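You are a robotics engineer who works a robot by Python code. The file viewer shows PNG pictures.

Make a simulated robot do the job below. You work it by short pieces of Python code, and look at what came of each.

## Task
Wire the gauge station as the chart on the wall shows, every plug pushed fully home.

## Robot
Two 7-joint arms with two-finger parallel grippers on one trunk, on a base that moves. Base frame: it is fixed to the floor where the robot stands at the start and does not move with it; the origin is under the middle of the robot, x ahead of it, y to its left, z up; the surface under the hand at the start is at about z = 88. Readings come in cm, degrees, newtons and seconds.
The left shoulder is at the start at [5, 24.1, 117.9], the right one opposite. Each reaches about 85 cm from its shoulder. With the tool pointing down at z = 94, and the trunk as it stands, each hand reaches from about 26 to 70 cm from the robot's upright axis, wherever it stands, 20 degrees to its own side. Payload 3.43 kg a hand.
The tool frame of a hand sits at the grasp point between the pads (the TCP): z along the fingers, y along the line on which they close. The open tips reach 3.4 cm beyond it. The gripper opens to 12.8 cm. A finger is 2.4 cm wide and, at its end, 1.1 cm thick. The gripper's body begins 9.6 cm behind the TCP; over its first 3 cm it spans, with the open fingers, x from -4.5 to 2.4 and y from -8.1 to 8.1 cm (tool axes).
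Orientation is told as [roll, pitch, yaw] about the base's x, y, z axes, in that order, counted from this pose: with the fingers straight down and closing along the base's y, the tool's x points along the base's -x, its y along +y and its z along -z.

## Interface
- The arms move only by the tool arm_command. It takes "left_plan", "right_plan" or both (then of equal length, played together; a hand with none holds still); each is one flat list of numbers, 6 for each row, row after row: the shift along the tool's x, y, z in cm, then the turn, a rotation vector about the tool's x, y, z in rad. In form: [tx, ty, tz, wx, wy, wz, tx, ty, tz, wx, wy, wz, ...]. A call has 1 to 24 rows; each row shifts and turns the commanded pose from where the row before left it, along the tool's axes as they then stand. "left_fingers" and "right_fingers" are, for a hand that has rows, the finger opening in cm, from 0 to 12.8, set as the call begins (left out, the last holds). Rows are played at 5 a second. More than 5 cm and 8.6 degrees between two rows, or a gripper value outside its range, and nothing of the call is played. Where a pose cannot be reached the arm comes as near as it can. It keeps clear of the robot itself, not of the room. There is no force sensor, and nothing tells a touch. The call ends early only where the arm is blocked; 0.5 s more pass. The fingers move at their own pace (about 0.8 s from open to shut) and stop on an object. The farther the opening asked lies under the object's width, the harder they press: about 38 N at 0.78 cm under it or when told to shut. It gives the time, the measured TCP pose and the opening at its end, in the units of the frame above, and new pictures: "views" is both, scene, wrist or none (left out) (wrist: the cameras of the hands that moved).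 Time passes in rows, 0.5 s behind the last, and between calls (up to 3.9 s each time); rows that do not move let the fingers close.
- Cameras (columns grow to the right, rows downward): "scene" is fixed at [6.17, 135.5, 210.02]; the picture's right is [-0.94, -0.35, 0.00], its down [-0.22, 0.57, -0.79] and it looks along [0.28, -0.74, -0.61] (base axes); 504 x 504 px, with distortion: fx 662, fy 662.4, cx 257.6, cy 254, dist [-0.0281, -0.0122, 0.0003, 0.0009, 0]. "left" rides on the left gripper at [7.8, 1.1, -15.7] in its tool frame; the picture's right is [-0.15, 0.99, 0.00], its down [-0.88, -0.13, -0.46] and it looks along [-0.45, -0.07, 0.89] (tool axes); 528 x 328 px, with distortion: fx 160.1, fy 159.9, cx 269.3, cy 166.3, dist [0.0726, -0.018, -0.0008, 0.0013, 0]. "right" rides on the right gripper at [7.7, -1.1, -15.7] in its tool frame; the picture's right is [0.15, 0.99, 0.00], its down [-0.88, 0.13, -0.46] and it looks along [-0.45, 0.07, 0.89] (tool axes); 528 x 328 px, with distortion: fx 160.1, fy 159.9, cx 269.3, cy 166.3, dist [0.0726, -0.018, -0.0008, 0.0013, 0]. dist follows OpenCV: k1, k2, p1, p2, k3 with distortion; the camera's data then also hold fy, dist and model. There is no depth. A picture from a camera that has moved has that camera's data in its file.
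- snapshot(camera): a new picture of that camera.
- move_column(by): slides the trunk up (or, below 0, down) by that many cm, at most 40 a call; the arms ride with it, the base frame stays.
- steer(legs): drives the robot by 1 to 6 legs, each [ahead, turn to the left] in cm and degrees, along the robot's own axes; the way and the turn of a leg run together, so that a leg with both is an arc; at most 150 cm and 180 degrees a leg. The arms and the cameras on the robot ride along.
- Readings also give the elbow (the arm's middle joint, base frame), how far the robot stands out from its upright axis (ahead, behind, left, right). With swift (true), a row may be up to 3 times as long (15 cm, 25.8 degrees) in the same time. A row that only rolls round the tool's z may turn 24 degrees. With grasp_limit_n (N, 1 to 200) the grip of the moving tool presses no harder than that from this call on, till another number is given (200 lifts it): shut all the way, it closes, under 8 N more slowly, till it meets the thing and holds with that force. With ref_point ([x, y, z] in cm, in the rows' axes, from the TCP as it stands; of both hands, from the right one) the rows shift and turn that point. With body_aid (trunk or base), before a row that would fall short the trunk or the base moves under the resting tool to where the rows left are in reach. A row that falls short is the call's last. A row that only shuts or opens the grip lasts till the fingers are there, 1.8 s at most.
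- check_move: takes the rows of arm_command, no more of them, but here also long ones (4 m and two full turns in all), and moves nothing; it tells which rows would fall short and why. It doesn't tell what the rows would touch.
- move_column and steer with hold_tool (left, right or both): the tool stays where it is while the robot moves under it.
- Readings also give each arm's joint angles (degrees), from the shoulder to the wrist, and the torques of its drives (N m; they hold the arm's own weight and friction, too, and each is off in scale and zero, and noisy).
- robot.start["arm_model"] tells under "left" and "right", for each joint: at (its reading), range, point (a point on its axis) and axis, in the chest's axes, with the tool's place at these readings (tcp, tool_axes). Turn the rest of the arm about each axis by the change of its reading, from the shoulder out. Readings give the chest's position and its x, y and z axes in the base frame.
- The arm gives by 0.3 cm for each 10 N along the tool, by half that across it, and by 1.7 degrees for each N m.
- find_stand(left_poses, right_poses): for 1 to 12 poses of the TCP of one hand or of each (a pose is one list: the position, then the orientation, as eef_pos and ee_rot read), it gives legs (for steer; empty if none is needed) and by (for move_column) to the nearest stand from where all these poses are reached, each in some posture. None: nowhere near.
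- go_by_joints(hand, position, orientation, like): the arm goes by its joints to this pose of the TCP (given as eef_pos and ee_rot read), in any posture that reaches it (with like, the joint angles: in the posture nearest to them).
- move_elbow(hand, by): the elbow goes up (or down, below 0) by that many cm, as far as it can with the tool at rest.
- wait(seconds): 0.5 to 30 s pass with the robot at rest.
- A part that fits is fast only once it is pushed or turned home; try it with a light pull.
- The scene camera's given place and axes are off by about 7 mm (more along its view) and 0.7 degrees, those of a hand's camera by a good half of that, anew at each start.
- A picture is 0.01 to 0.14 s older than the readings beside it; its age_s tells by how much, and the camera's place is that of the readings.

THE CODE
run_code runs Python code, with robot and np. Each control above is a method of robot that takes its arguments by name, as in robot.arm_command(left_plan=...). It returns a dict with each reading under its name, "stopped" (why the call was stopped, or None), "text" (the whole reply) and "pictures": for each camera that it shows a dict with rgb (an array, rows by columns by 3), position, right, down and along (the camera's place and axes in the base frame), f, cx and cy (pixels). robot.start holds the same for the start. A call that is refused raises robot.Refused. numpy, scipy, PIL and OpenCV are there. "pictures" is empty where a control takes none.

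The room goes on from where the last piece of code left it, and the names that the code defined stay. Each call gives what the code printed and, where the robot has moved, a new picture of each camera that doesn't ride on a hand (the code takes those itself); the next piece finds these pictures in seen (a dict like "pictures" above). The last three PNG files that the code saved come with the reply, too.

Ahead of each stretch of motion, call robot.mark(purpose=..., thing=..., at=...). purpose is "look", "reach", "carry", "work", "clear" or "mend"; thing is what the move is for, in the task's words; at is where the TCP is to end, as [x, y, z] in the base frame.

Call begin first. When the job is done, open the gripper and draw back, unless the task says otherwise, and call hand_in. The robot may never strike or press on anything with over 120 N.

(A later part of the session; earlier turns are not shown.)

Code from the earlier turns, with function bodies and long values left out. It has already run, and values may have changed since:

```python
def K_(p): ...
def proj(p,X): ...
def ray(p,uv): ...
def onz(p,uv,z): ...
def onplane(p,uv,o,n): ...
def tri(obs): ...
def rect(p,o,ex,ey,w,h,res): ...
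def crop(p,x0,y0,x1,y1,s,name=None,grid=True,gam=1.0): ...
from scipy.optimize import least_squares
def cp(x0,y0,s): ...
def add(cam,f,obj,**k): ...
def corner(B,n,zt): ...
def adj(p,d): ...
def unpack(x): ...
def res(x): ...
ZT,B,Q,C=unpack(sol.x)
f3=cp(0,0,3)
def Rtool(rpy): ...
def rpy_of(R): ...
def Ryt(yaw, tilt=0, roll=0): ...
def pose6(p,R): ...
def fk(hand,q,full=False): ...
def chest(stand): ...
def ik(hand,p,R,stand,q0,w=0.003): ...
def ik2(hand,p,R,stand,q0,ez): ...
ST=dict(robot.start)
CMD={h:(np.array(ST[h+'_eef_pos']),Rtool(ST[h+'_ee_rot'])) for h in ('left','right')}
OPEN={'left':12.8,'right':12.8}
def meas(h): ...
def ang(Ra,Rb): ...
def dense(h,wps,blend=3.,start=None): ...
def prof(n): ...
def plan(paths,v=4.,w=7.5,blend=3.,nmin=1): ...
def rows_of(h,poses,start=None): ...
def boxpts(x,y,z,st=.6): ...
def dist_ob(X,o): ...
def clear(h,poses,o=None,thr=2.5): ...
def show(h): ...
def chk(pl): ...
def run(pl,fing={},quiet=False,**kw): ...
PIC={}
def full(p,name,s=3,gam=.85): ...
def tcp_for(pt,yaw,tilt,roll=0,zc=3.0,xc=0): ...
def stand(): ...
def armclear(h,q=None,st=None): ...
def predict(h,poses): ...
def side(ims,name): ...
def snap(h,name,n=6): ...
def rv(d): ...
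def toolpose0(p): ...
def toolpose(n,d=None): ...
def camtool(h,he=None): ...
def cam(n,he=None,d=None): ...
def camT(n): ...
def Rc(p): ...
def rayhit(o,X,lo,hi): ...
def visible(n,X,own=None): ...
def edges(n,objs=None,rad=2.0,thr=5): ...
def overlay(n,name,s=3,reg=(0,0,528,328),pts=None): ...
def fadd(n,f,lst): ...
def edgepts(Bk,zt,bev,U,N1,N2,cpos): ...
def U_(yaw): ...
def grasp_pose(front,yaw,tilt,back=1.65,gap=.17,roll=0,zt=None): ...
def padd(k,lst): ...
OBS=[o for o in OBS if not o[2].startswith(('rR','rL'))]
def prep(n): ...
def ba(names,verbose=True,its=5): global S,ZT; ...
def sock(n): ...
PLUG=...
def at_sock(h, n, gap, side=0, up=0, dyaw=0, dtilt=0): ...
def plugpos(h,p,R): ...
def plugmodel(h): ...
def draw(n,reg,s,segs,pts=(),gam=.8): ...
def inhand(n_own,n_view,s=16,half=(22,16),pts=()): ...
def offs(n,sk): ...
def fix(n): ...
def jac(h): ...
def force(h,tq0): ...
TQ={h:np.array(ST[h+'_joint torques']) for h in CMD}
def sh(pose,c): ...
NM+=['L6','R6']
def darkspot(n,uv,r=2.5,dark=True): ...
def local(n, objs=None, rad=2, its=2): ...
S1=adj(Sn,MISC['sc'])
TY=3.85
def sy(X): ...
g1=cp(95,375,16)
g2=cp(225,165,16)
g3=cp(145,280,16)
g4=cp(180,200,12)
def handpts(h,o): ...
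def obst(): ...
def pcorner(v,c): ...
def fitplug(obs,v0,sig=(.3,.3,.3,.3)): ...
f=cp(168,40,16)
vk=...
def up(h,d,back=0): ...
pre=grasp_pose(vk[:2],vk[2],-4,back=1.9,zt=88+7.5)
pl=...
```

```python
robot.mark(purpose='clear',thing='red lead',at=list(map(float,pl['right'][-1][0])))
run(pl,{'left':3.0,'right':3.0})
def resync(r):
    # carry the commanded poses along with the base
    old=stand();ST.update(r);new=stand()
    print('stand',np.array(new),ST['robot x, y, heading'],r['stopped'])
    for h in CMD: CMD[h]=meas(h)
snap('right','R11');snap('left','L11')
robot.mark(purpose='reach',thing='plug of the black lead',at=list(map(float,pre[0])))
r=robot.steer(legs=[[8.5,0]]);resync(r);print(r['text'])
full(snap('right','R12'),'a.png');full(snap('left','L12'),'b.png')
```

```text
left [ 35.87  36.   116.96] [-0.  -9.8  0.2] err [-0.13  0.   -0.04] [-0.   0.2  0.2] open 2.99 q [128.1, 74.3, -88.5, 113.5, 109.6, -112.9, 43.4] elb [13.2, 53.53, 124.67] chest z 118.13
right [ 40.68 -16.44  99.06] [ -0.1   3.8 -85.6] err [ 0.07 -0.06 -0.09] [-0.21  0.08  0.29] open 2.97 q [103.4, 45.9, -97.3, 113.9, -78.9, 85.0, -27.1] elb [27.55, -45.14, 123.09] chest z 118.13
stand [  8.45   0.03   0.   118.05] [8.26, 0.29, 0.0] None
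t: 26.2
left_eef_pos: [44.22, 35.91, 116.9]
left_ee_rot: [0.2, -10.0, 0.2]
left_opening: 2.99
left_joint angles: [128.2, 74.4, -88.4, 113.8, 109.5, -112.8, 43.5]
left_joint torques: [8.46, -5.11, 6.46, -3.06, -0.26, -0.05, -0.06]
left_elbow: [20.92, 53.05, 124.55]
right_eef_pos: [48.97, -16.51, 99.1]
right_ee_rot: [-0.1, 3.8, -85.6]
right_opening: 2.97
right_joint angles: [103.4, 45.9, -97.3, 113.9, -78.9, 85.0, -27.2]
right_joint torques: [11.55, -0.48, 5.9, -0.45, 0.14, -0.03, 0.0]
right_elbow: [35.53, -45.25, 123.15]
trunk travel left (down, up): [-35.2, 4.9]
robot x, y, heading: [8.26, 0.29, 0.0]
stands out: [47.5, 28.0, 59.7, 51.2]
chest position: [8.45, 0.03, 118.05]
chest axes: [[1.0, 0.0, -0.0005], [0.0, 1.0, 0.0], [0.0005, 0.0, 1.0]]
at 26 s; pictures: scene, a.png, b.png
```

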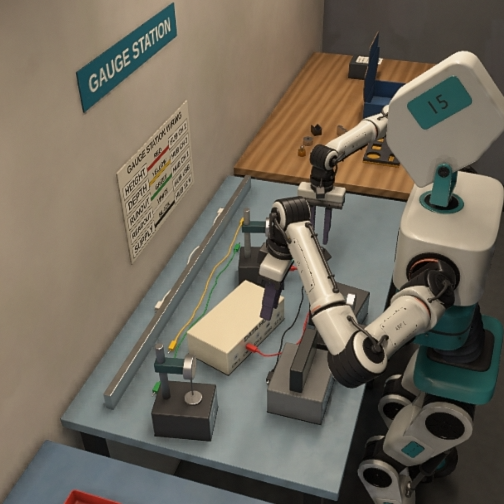

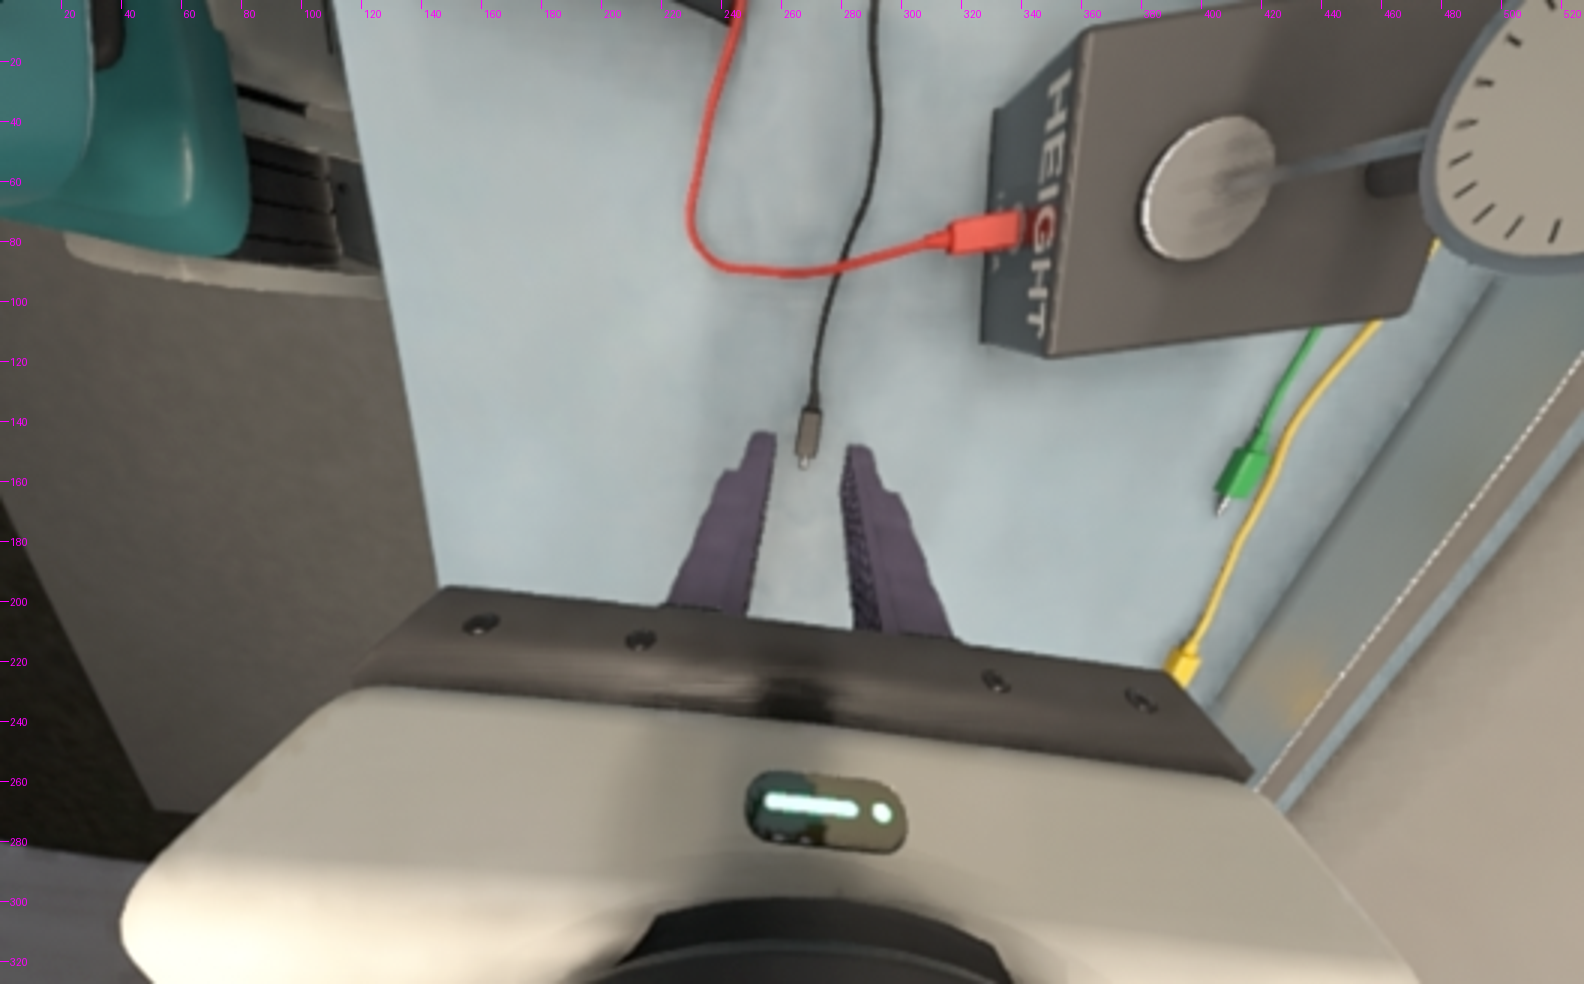

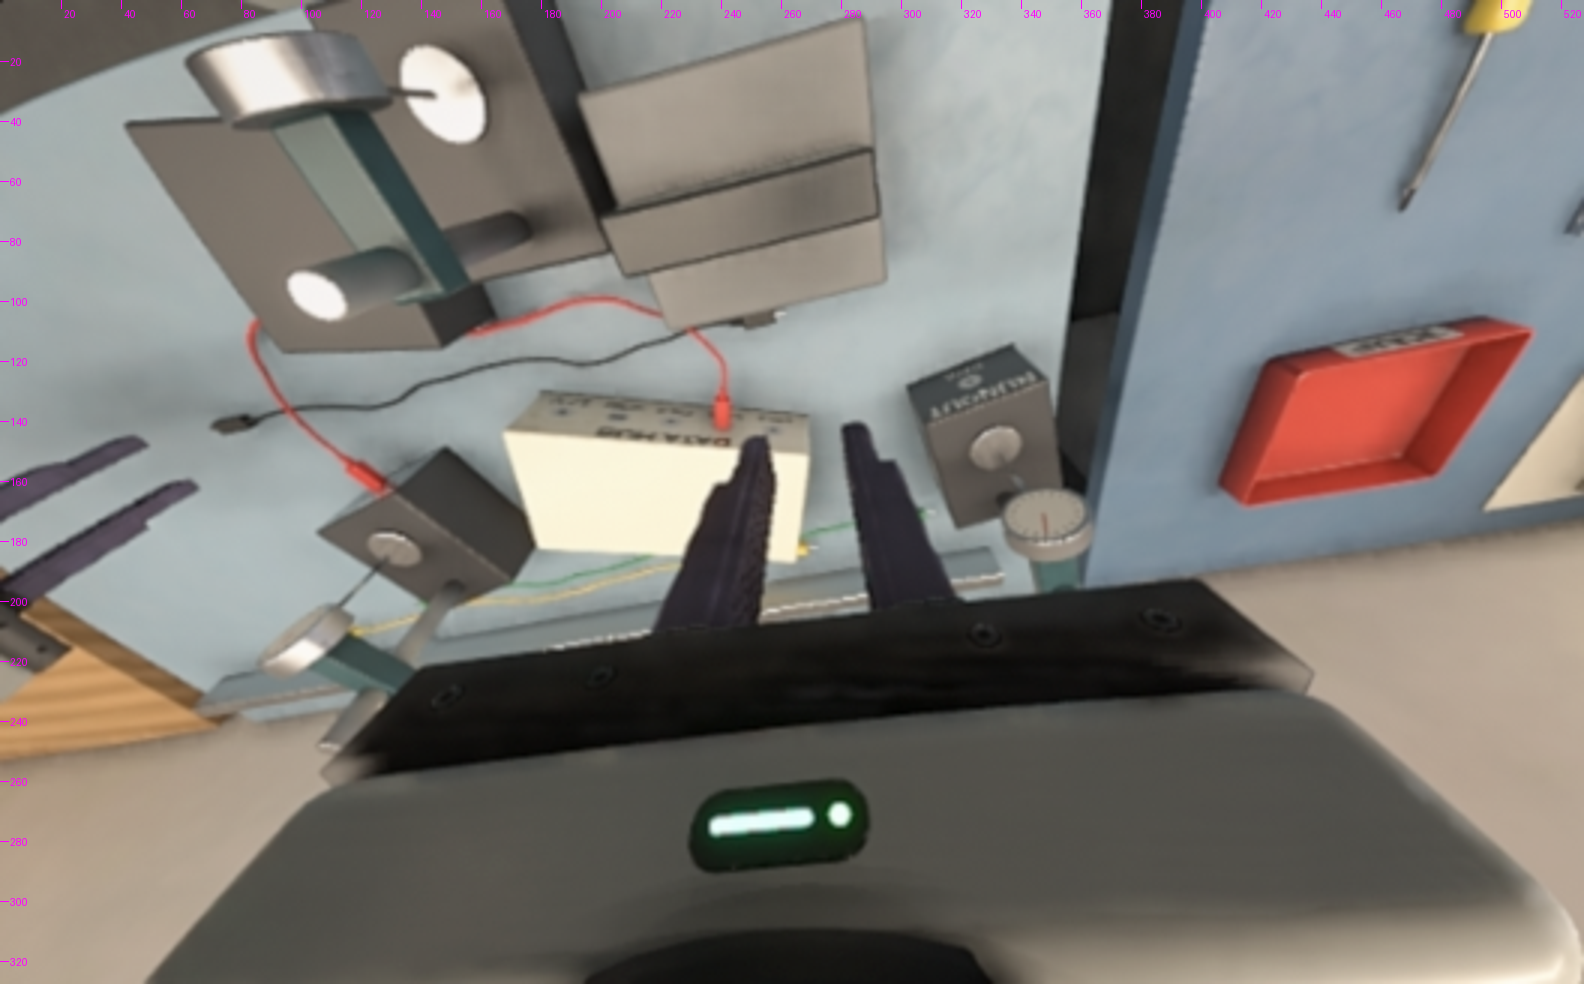

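```python
def carry_cmd(old,new,cmd,dz=0):
    Rz=rv([0,0,new[2]-old[2]]);return Rz@(cmd[0]-[old[0],old[1],0])+[new[0],new[1],dz],Rz@cmd[1]
for h,n in (('left','L11'),('right','R11')): CMD[h]=carry_cmd(PIC[n]['stand'],stand(),PIC[n]['cmd'])
PIC['R12']['cmd']=CMD['right'];PIC['L12']['cmd']=CMD['left']
def resync(r,dz=0):
    old=stand();ST.update(r);new=stand()
    print('stand',np.array(new),ST['robot x, y, heading'],r['stopped'])
    for h in CMD: CMD[h]=carry_cmd(old,new,CMD[h],dz);show(h)
for n in ('L11','R11','L12','R12'): print(edges(n,rad=2))
NM+=['L10','R10','L11','R11','L12','R12'];ba(NM,True,3)
g=grasp_pose(vk[:2],vk[2],-4,back=1.85,gap=.12,zt=88)
print(proj(cam('R12'),[pcorner(vk,c) for c in ('FMT','BMT','tip')]))
side([draw('R12',(250,120,290,170),16,[],[pcorner(vk,c) for c in ('FLT','FRT','BLT','BRT','tip')]),crop(PIC['R12'],380,130,440,235,8)],'a.png')
full(PIC['R11'],'b.png')
```

```text
270
52
306
46
med 0.24468614319128462
zt [87.96] sd [0.03]
bev [-0.03] sd [0.04]
fing [1.13 3.28] sd [0.01 0.04]
scr [  2.36 -10.53   2.86   5.21] sd [0.09 0.09 0.04 0.08]
sc [-0.41 -0.09 -0.25 -0.25  1.14 -0.18] sd [0.38 0.34 0.34 0.11 0.12 0.15]
pitch [4.6] sd [0.02]
Bsup [29.96  6.42 -5.67 12.81 10.76  7.87] sd [0.04 0.03 0.09 0.03 0.03 0.04]
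Bdep [26.29 18.66  3.97 12.9   9.7   7.85] sd [0.03 0.03 0.11 0.03 0.03 0.04]
Brd [30.78 33.43  4.03 12.76 15.69  7.93] sd [0.04 0.03 0.1  0.03 0.04 0.05]
Bhub [ 52.84  23.03 -13.88  12.86  24.78   7.79] sd [0.03 0.03 0.08 0.04 0.04 0.04]
Bhei [55.66 -5.3  18.3  12.86  9.74  7.82] sd [0.04 0.03 0.19 0.08 0.03 0.06]
Brun [53.05 49.61 14.88 12.82  9.75  7.91] sd [0.05 0.05 0.19 0.06 0.04 0.04]
Bdisp [35.86 33.81  3.84  2.72 13.82 14.97] sd [0.04 0.04 0.13 0.03 0.08 0.07]
QV12 [50.62 14.08 91.93] sd [0.04 0.05 0.05]
QUSB [51.73 18.56 91.93] sd [0.04 0.04 0.05]
QCH1 [55.04 31.93 91.93] sd [0.05 0.04 0.05]
QCH2 [53.94 27.5  91.93] sd [0.05 0.04 0.05]
QCH3 [52.83 23.05 91.93] sd [0.05 0.05 0.05]
Qruns [53.04 49.64 91.93] sd [0.06 0.06 0.05]
Qdeppost [ 36.64  19.39 111.96] sd [0.04 0.05 0.06]
Qrunpost [ 63.01  52.43 111.84] sd [0.09 0.09 0.07]
QchartBL [ 90.13  19.52 102.14] sd [0.12 0.12 0.13]
QchartBR [ 93.36 -24.7  101.19] sd [0.23 0.16 0.25]
Qheis [55.64 -5.31 91.93] sd [0.05 0.04 0.05]
Hleft [-0.18 -0.12 -0.2   0.09 -0.43  0.29] sd [0.03 0.02 0.04 0.06 0.05 0.05]
Hright [ 0.3   0.11 -0.58 -0.09  0.39  0.08] sd [0.03 0.02 0.04 0.08 0.06 0.06]
DL11 [ 0.05 -0.03  0.01 -0.06  0.01 -0.09] sd [0.04 0.04 0.04 0.07 0.08 0.06]
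DR11 [ 0.04 -0.    0.01  0.   -0.01 -0.02] sd [0.04 0.04 0.05 0.09 0.09 0.09]
DL12 [-0.04  0.03  0.04  0.    0.01 -0.07] sd [0.03 0.04 0.04 0.07 0.07 0.05]
DR12 [-0.01  0.   -0.02 -0.01 -0.   -0.01] sd [0.04 0.04 0.05 0.1  0.1  0.09]
[[268.47 151.92]
 [270.79 137.03]
 [267.65 156.25]]
at 26 s; pictures: a.png, b.png
```

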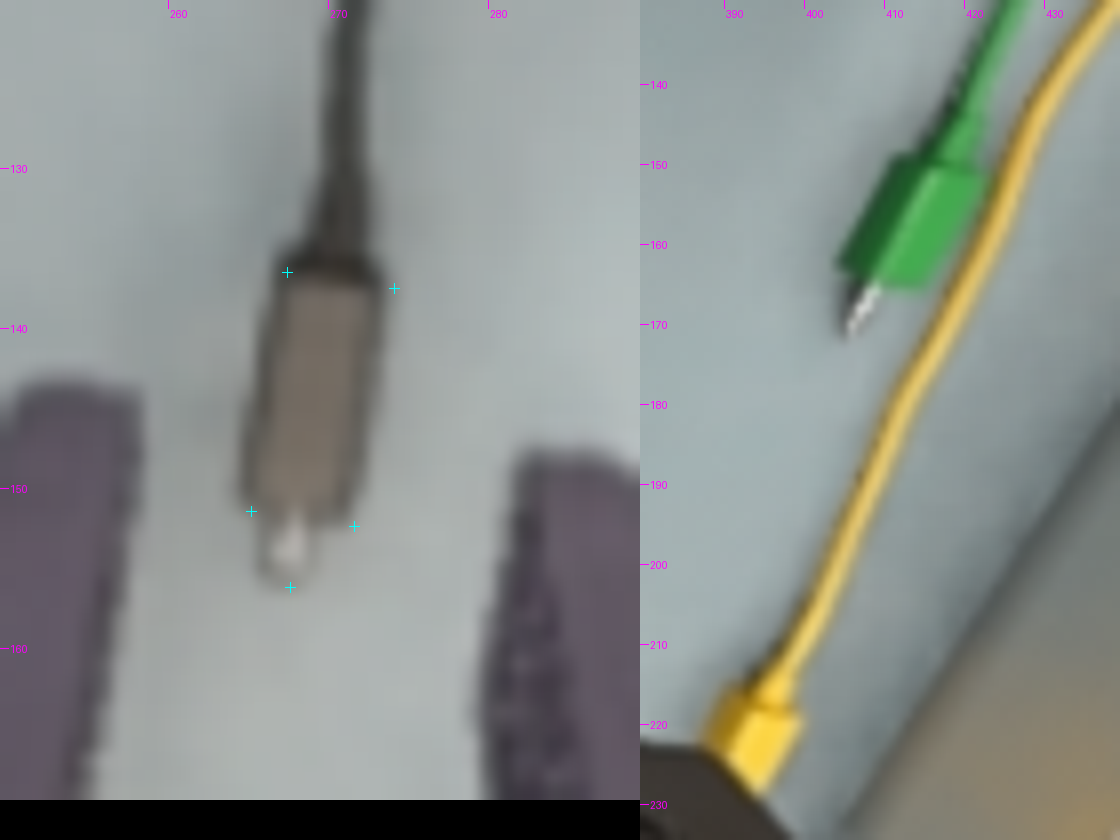

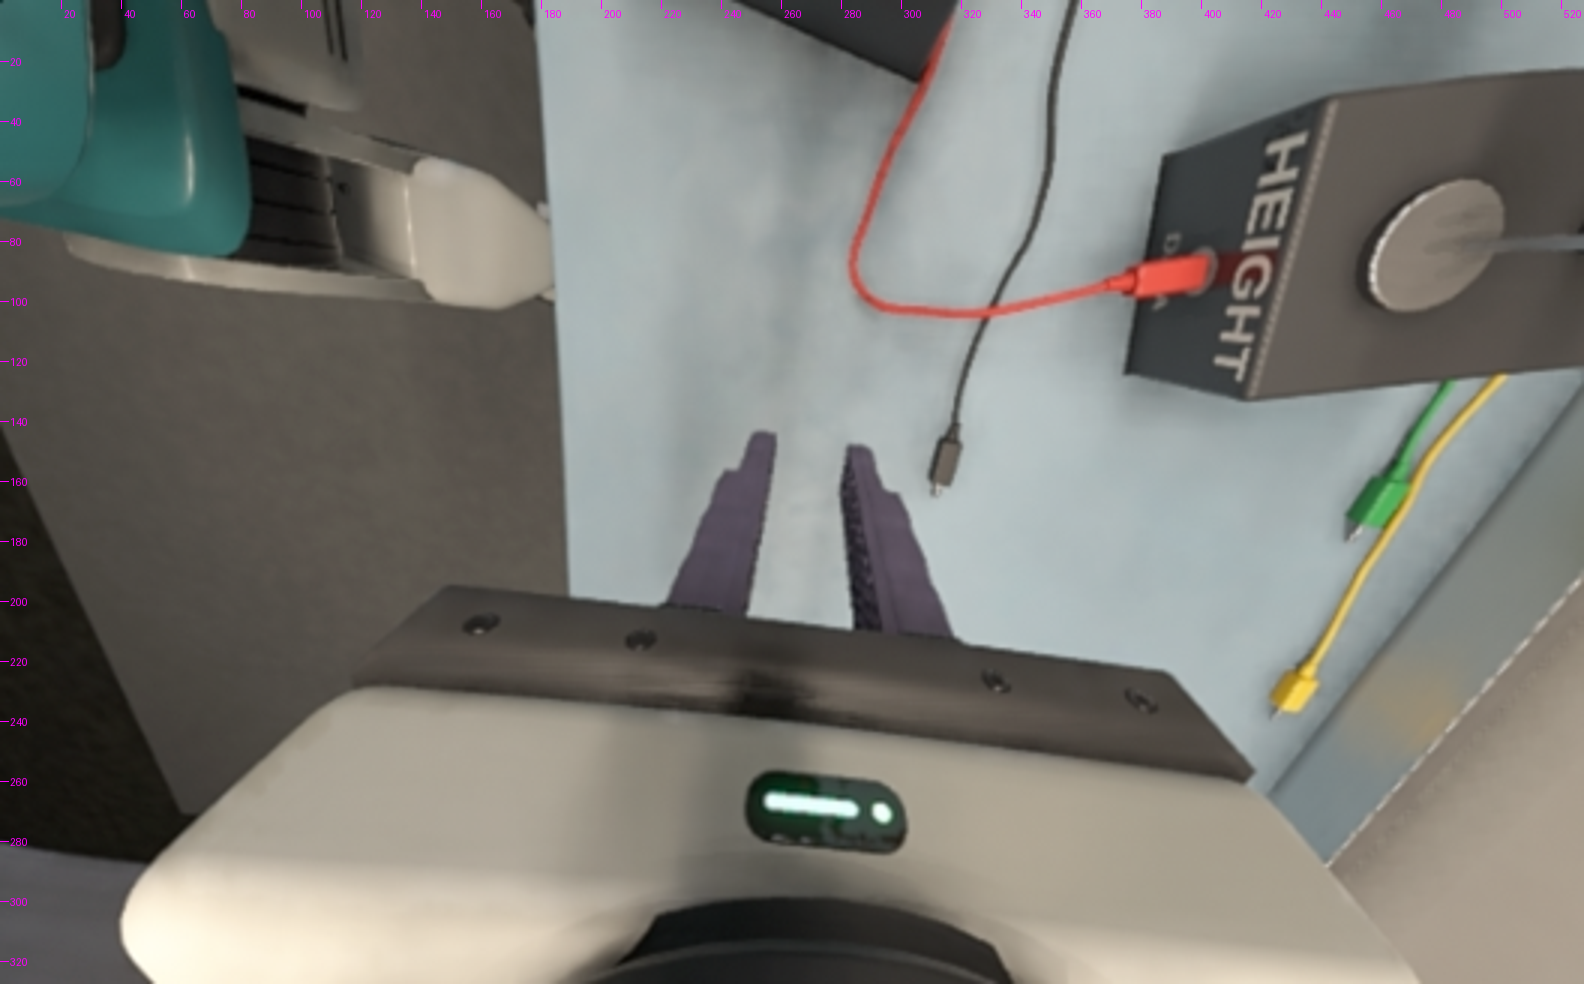

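```python
def pfix(n):
    return PIC[n]['cmd'][0]-toolpose(n)[0]
f=cp(250,120,16)
vk=fitplug([('R12',c,f(*uv)) for c,uv in dict(BRT=(272,278),BLT=(384,290),FRT=(238,508),FLT=(350,526),tip=(285,588)).items()],np.array([49,-18.5,-86,2.65,1.2,1.15,1.05]),(.1,.1,.03,.1))
g=grasp_pose(vk[:2],vk[2],-4,back=1.85,gap=.12,zt=88);c_=pfix('R12');print(c_)
pl=plan({'right':[sh(g,c_*[1,1,.5])]},v=2.4);chk(pl)
TQ['right']=np.array(ST['right_joint torques'])
robot.mark(purpose='reach',thing='plug of the black lead',at=list(map(float,g[0])))
run(pl,{'right':2.6});print(force('right',TQ['right']))
run({'right':[CMD['right']]*3},{'right':0})
snap('right','R13');local('R13')
crop(PIC['R13'],245,125,295,180,16,'a.png',gam=.7)
```

```text
plug [ 49.14 -18.05 -85.09   2.6    1.21   1.15   1.03] res 0.17
[0.11 0.05 0.12]
rows 4
every row is in reach
right {('finger', 'table'): (0.22, 3)}
right [ 49.13 -16.79  91.6 ] [ -0.1   3.7 -85. ] err [ 0.02 -0.4  -0.06] [-0.31  0.07  0.1 ] open 2.59 q [95.0, 45.7, -101.6, 113.9, -88.2, 78.0, -27.4] elb [36.45, -44.7, 119.77] chest z 118.06
[-2.97 -1.05  2.73]
right [ 49.22 -16.69  91.57] [  0.    3.6 -84.5] err [ 0.11 -0.3  -0.09] [-0.4  -0.04  0.59] open 1.16 q [95.1, 45.7, -101.5, 113.9, -88.0, 78.1, -27.9] elb [36.45, -44.7, 119.77] chest z 118.05
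R13 DP [ 0.01  0.08 -0.    0.01 -0.    0.  ] {'hei': (33, 0.22)}
at 29 s; pictures: scene, a.png
```

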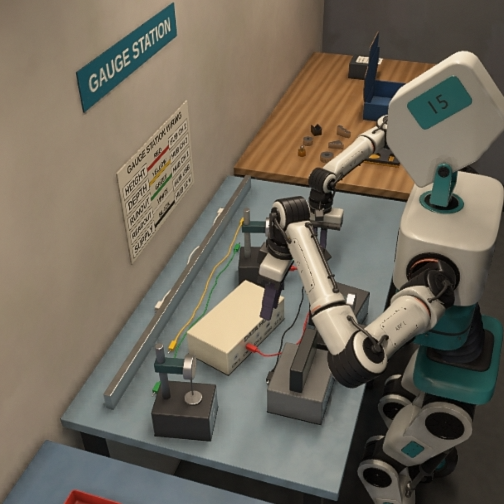

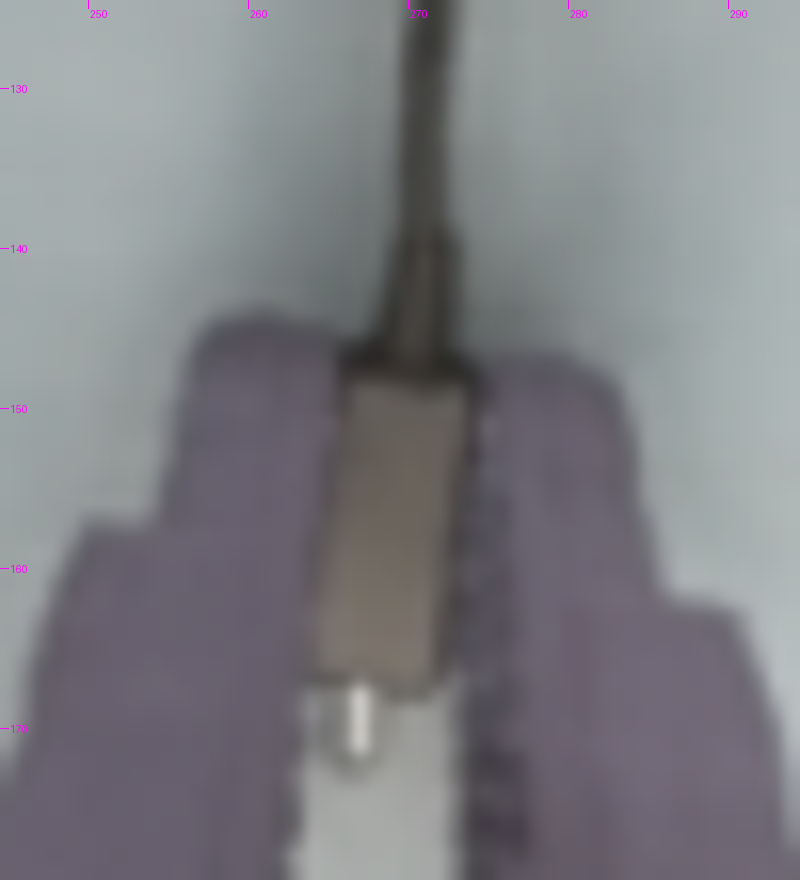

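```python
def setplug(n,obs,v0,sig=(.06,.1,.02,.05)):
    h=PIC[n]['hand'];v=fitplug([(n,c,uv) for c,uv in obs],np.array(v0,float),sig);t,R=toolpose(n)
    F=R.T@(np.array([v[0],v[1],88+v[5]/2])-t);u=R.T@U_(v[2]);tilt=np.degrees(np.arctan2(u[2],-u[0]))
    print('F',F,'tilt',tilt,'yaw in hand',np.degrees(np.arcsin(u[1])))
    F[1]=0;PLUG[h]=dict(F=F,tilt=tilt,roll=0,pin=v[6],dims=tuple(v[3:6]));return v
f=cp(245,125,16)
setplug('R13',[(c,f(*uv)) for c,uv in dict(BRT=(338,372),BLT=(478,388),FRT=(300,683),FLT=(440,702),tip=(350,775)).items()],[49.2,-18,-85,2.62,1.18,1.15,1.05])
OPEN['right']=1.16
for dt in (0,1,2,3): print(dt,clear('right',[at_sock('right','V12',g_,dtilt=dt) for g_ in (0,1.1,1.6)],thr=1.5))
print(toolpose('R13')[0],CMD['right'][0])
```

```text
plug [ 49.35 -18.04 -83.39   2.66   1.14   1.15   1.05] res 0.22
F [-1.62  0.04  2.93] tilt -3.702131589165577 yaw in hand 1.1664918389991041
0 {('finger', 'hub'): (0.18, 0)}
1 {('finger', 'hub'): (0.24, 0), ('cam', 'deppost'): (1.29, 2)}
2 {('finger', 'hub'): (0.31, 0), ('cam', 'deppost'): (0.89, 2)}
3 {('finger', 'hub'): (0.38, 0), ('cam', 'deppost'): (0.49, 2)}
[ 49.18 -16.62  91.6 ] [ 49.11 -16.39  91.66]
at 29 s; pictures: none, as the robot has not moved
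```

```python
wp=[up('right',3),([51,-27,98],Ryt(-85,-2)),([54,-46,105],Ryt(-85,5)),([57,-53,119],Ryt(-75,28)),([57,-43,140],Ryt(-45,55))]
pl=plan({'right':wp},v=3.6,blend=4);chk(pl);predict('right',pl['right'])
```

```text
rows 22
every row is in reach
right {('finger', 'table'): (1.64, 0)}
pred right [ 146.   49. -100.   88. -112.  110. -117.] 0.0 [ 26. -46. 136.] {}
at 29 s; pictures: scene
```

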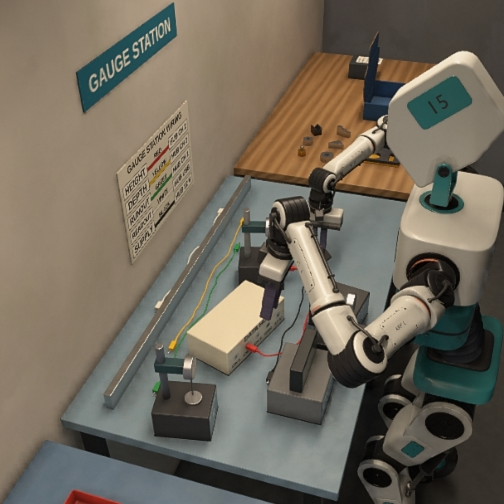

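```python
pl=plan({'right':wp[:2]+[([53,-40,103],Ryt(-85,3))]},v=3.2,blend=3)
robot.mark(purpose='carry',thing='black lead, out from under the red lead',at=[57,-43,140])
run(pl)
crop(snap('left','L14',3),20,60,320,220,5,'a.png',gam=.8)
```

```text
right [ 52.94 -40.3  102.97] [  0.2  -3.3 -84.7] err [-0.06 -0.3  -0.03] [-0.28 -0.23  0.31] open 1.16 q [108.8, 67.9, -98.3, 98.1, -84.8, 99.3, -65.5] elb [26.13, -51.98, 122.21] chest z 118.0
at 31 s; pictures: scene, a.png
```

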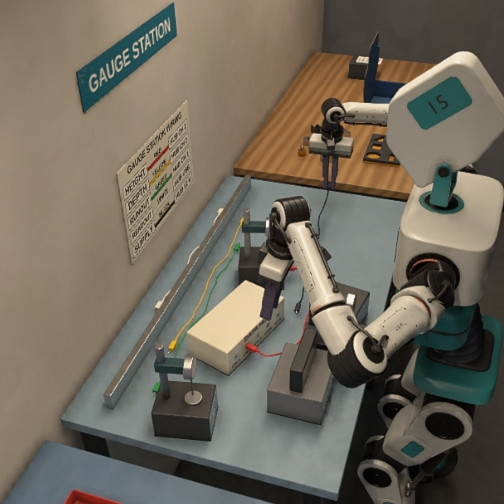

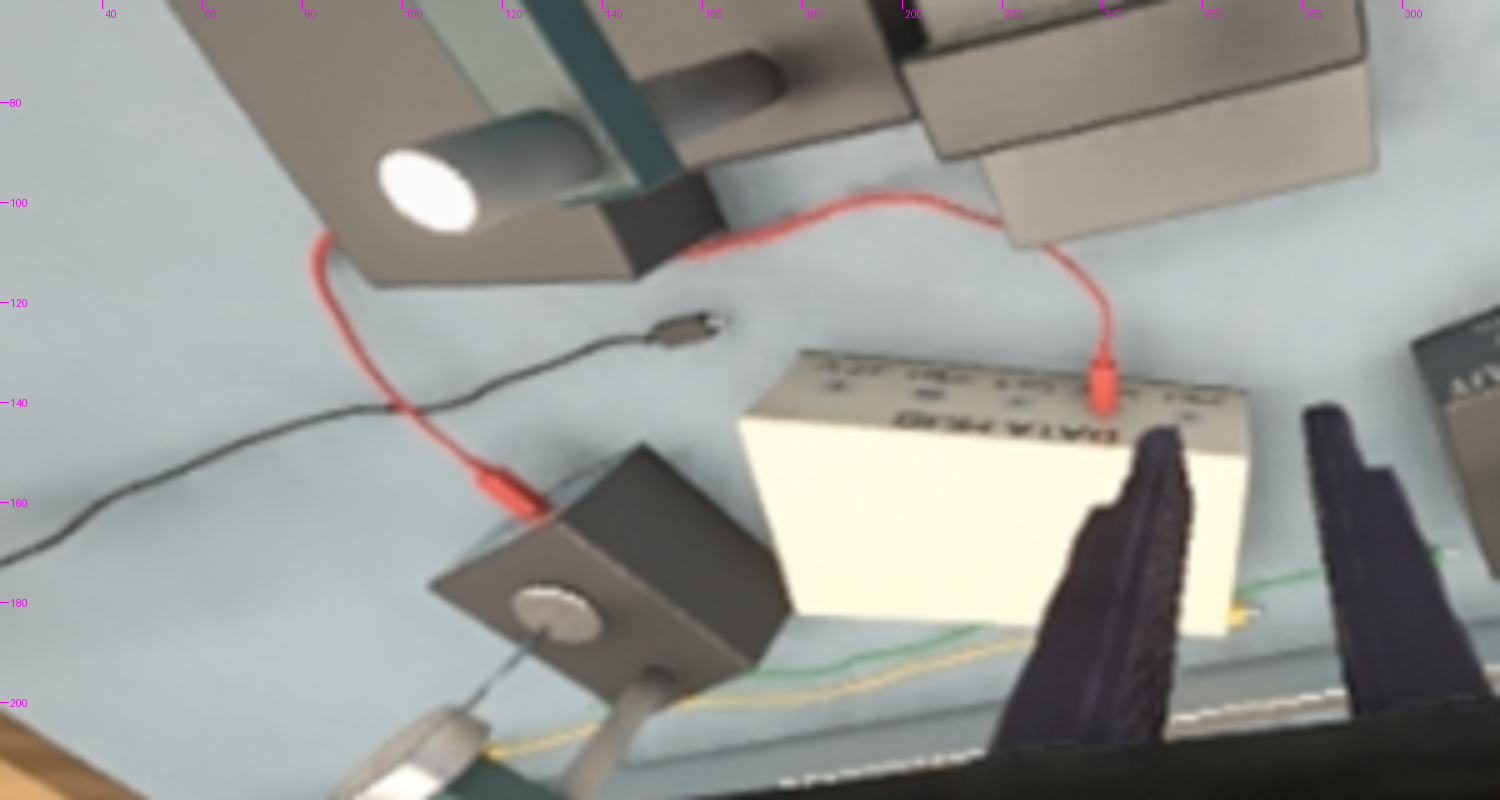

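```python
wp=[([55,-56,106],Ryt(-85,5)),([57,-56,120],Ryt(-75,28)),([57,-43,140],Ryt(-45,55))]
pl=plan({'right':wp},v=3.4,blend=3);chk(pl)
run(pl)
crop(snap('scene','S2',3),230,60,450,340,5,'a.png',gam=.8);full(snap('left','L15',3),'b.png')
```

```text
rows 18
every row is in reach
right {}
right [ 57.05 -42.86 140.26] [  0.  -55.3 -44.7] err [0.05 0.14 0.26] [-0.21 -0.21  0.3 ] open 1.16 q [150.7, 48.4, -105.7, 87.8, -108.7, 107.3, -116.3] elb [24.64, -46.05, 136.71] chest z 118.02
at 37 s; pictures: scene, a.png, b.png
```

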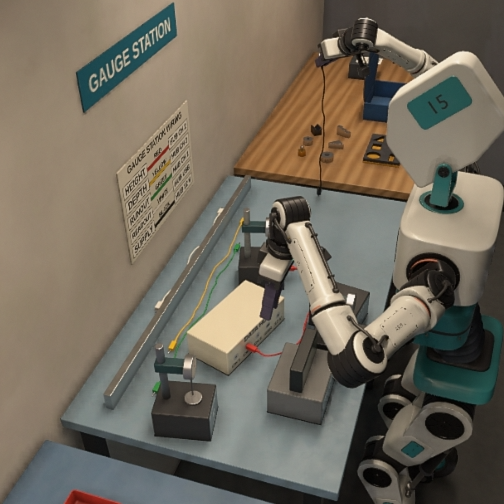

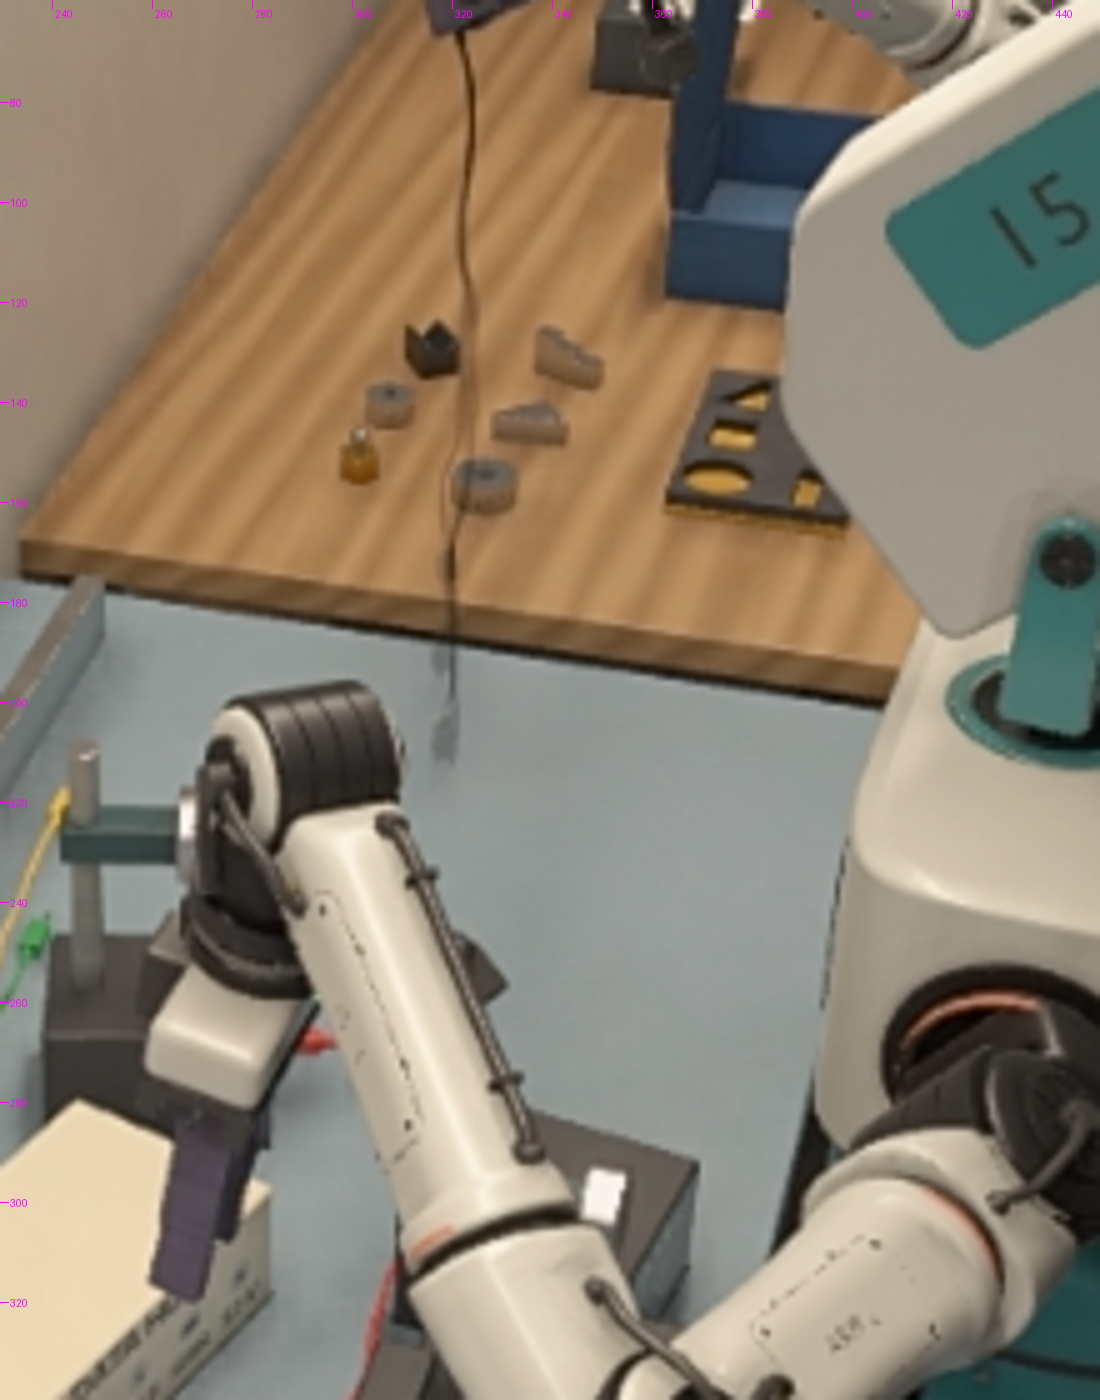

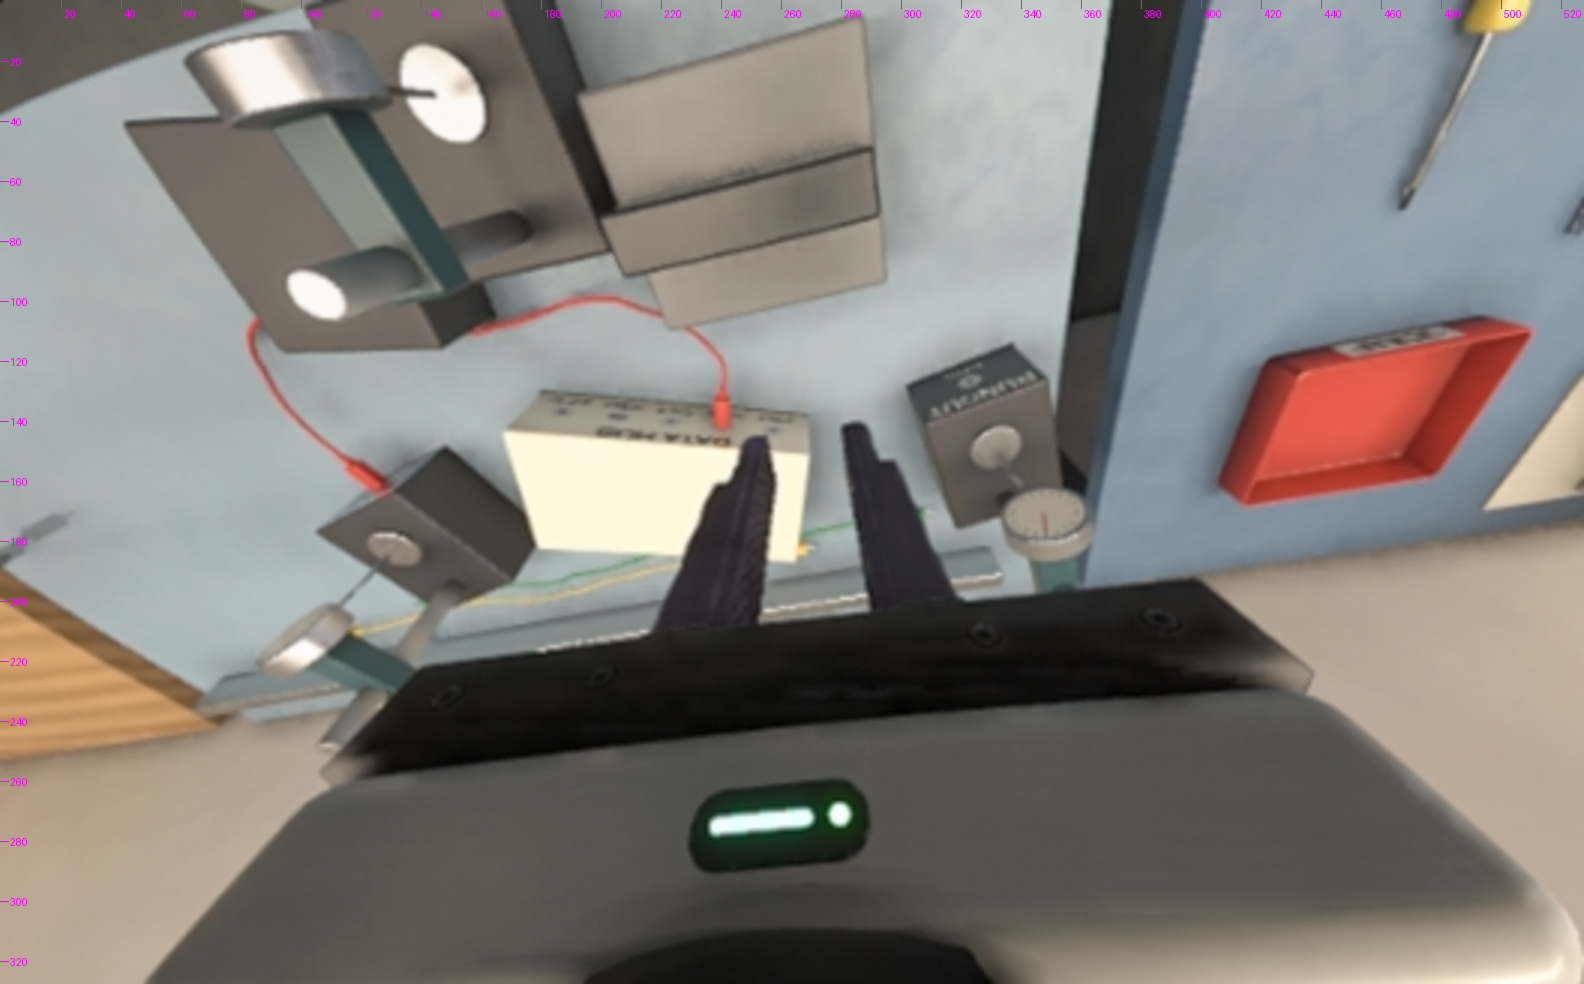

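```python
tr=at_sock('right','V12',1.75,dtilt=1.0)
wp=[([56,-33,134],Ryt(-35,45)),([53,-17,122],Ryt(-25,25)),([50,2,109],Ryt(-16,3)),(tr[0]+[-.1,-1,6.5],Ryt(-14,-4)),tr]
pl=plan({'right':wp},v=3.8,blend=3);chk(pl);predict('right',pl['right'])
if all(v[0]>.8 for v in clear('right',pl['right']).values()):
    robot.mark(purpose='carry',thing='black plug to HUB 12 V',at=list(map(float,tr[0])))
    run(pl);print(armclear('right'))
    full(snap('right','R16'),'a.png');full(snap('left','L16'),'b.png')
```

```text
rows 22
every row is in reach
right {('finger', 'hub'): (1.99, 21), ('cam', 'deppost'): (1.16, 21)}
pred right [ 102.  -15. -103.   70.  -71.   79.  -85.] 0.0 [ 42. -14. 124.] {}
right [47.23 14.67 94.75] [ -0.1   2.8 -13.6] err [-0.26 -0.18 -0.18] [-0.07  0.12  0.28] open 1.16 q [101.9, -14.3, -103.6, 70.7, -70.5, 78.4, -85.0] elb [42.55, -14.6, 123.87] chest z 118.17
{}
at 43 s; pictures: scene, a.png, b.png
```

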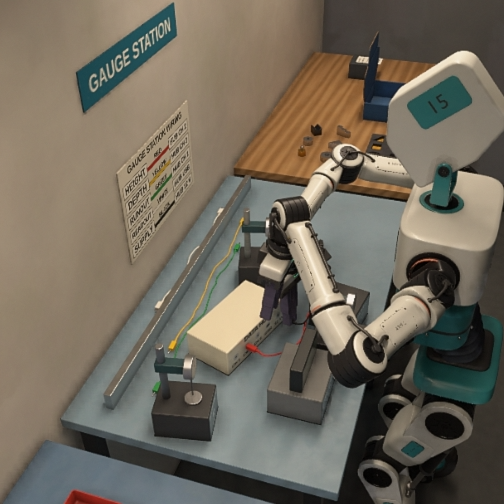

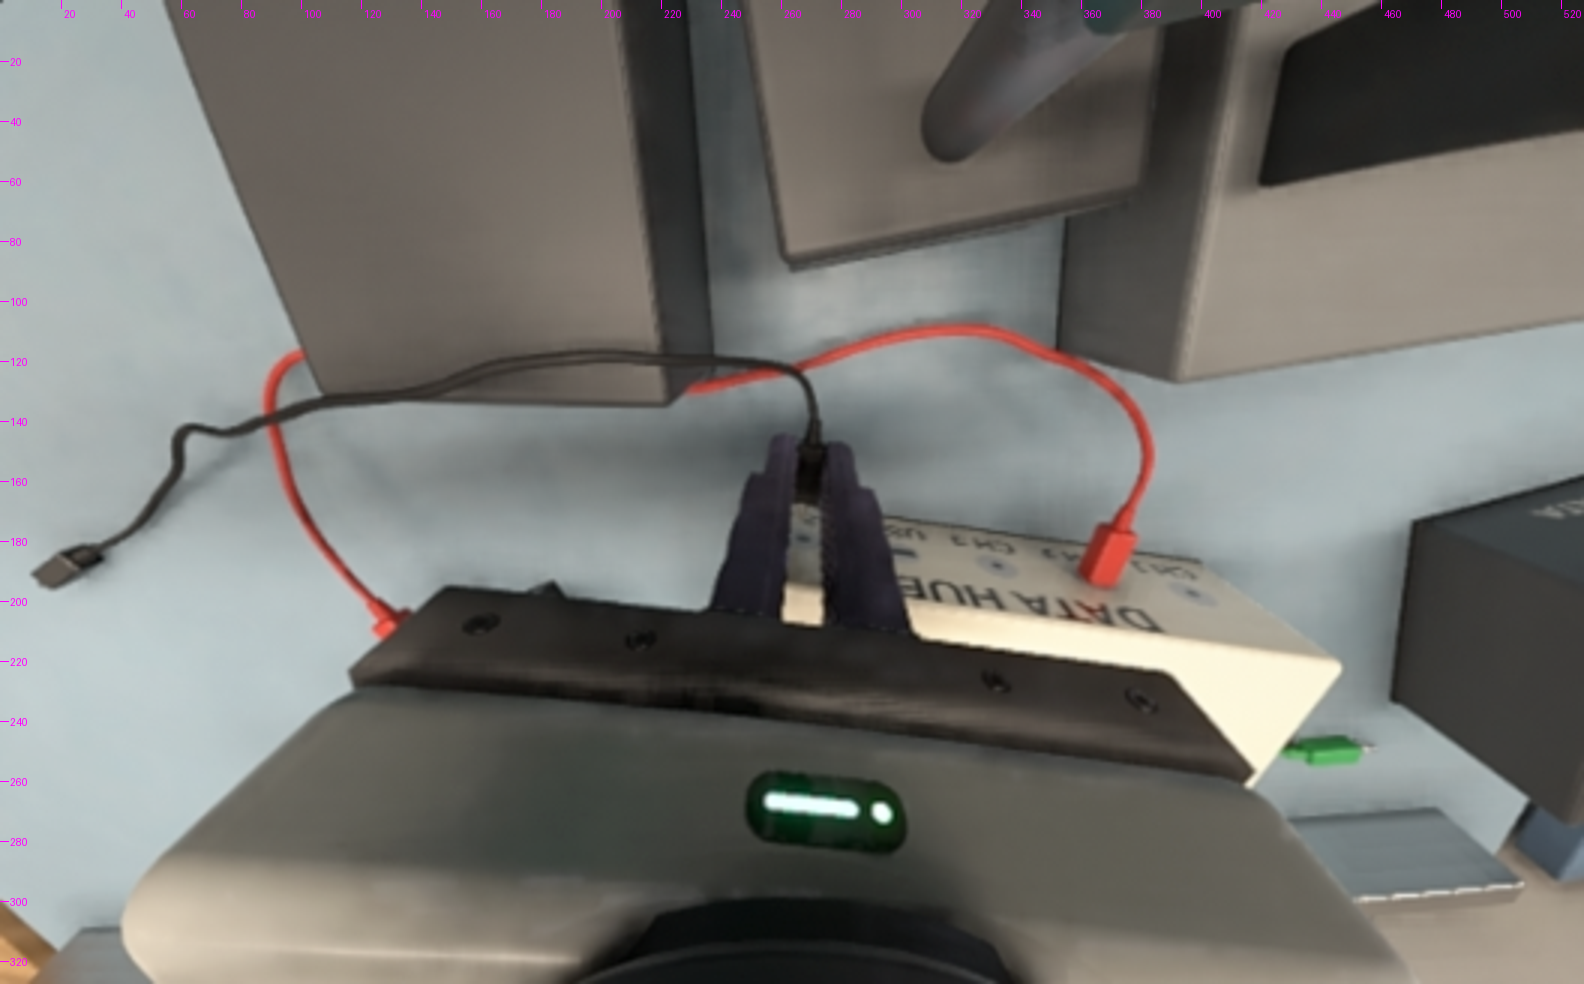

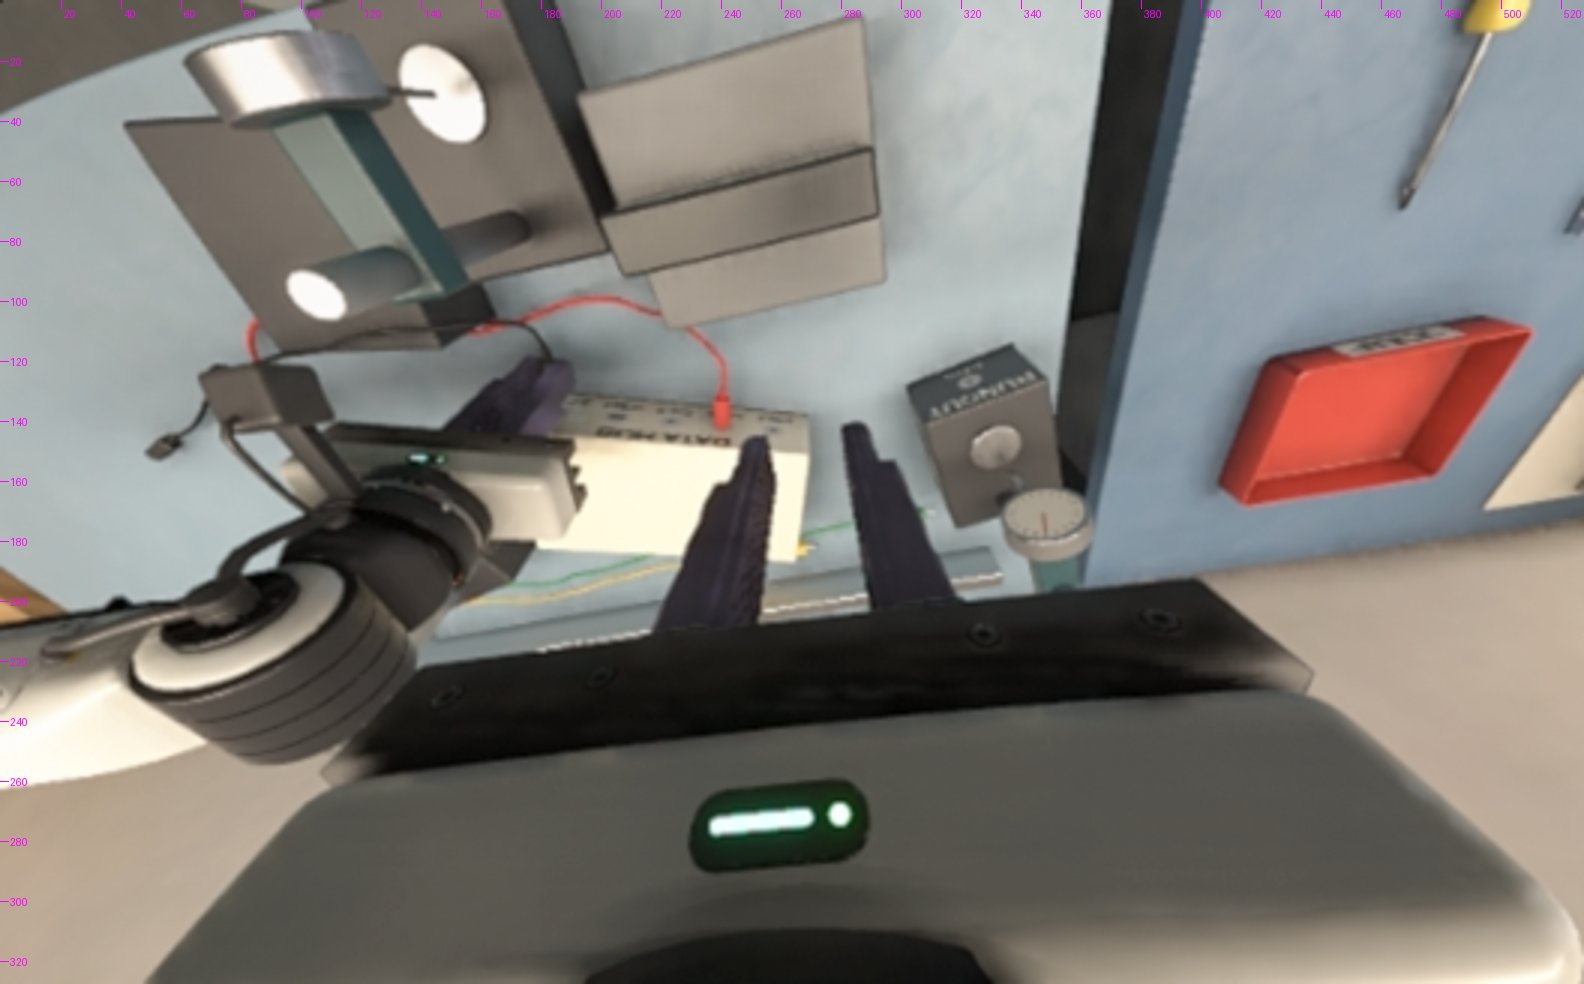

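```python
local('R16')
for k in ('V12','CH3','CH1'):
    uv0=proj(cam('R16'),Q[k])[0];uv=darkspot('R16',uv0);print(k,uv0,uv);OBS.append(('R16','pt',k,uv))
NM+=['R16'];ba(NM,['DR16','Hright','QV12'],2)
offs('R16','V12')
side([inhand('R16','R16',half=(25,28),pts=[Q['V12']]),crop(PIC['R16'],245,135,295,191,16,gam=.55)],'a.png')
```

```text
R16 DP [-0.    0.01  0.11 -0.23  0.1   0.04] {'sup': (45, 0.59), 'dep': (29, 0.56), 'rd': (34, 0.26), 'hub': (30, 0.34), 'run': (27, 0.28)}
V12 [266.8  179.13] [267.22 179.1 ]
CH3 [331.7  188.03] [331.93 188.03]
CH1 [396.53 197.27] [396.93 197.29]
med 0.2529164485254123
QV12 [50.61 14.1  91.95] sd [0.04 0.04 0.05]
Hright [ 0.3   0.13 -0.61 -0.13  0.47  0.11] sd [0.03 0.02 0.04 0.07 0.06 0.05]
DR16 [ 0.   -0.    0.09 -0.16  0.08  0.04] sd [0.02 0.03 0.03 0.08 0.08 0.06]
R16 V12 shoulder (along,left,up) [-1.95 -0.25 -0.12] tip [-0.9  -0.24 -0.11] est-cmd [-0.22 -0.23 -0.1 ]
at 43 s; pictures: a.png
```

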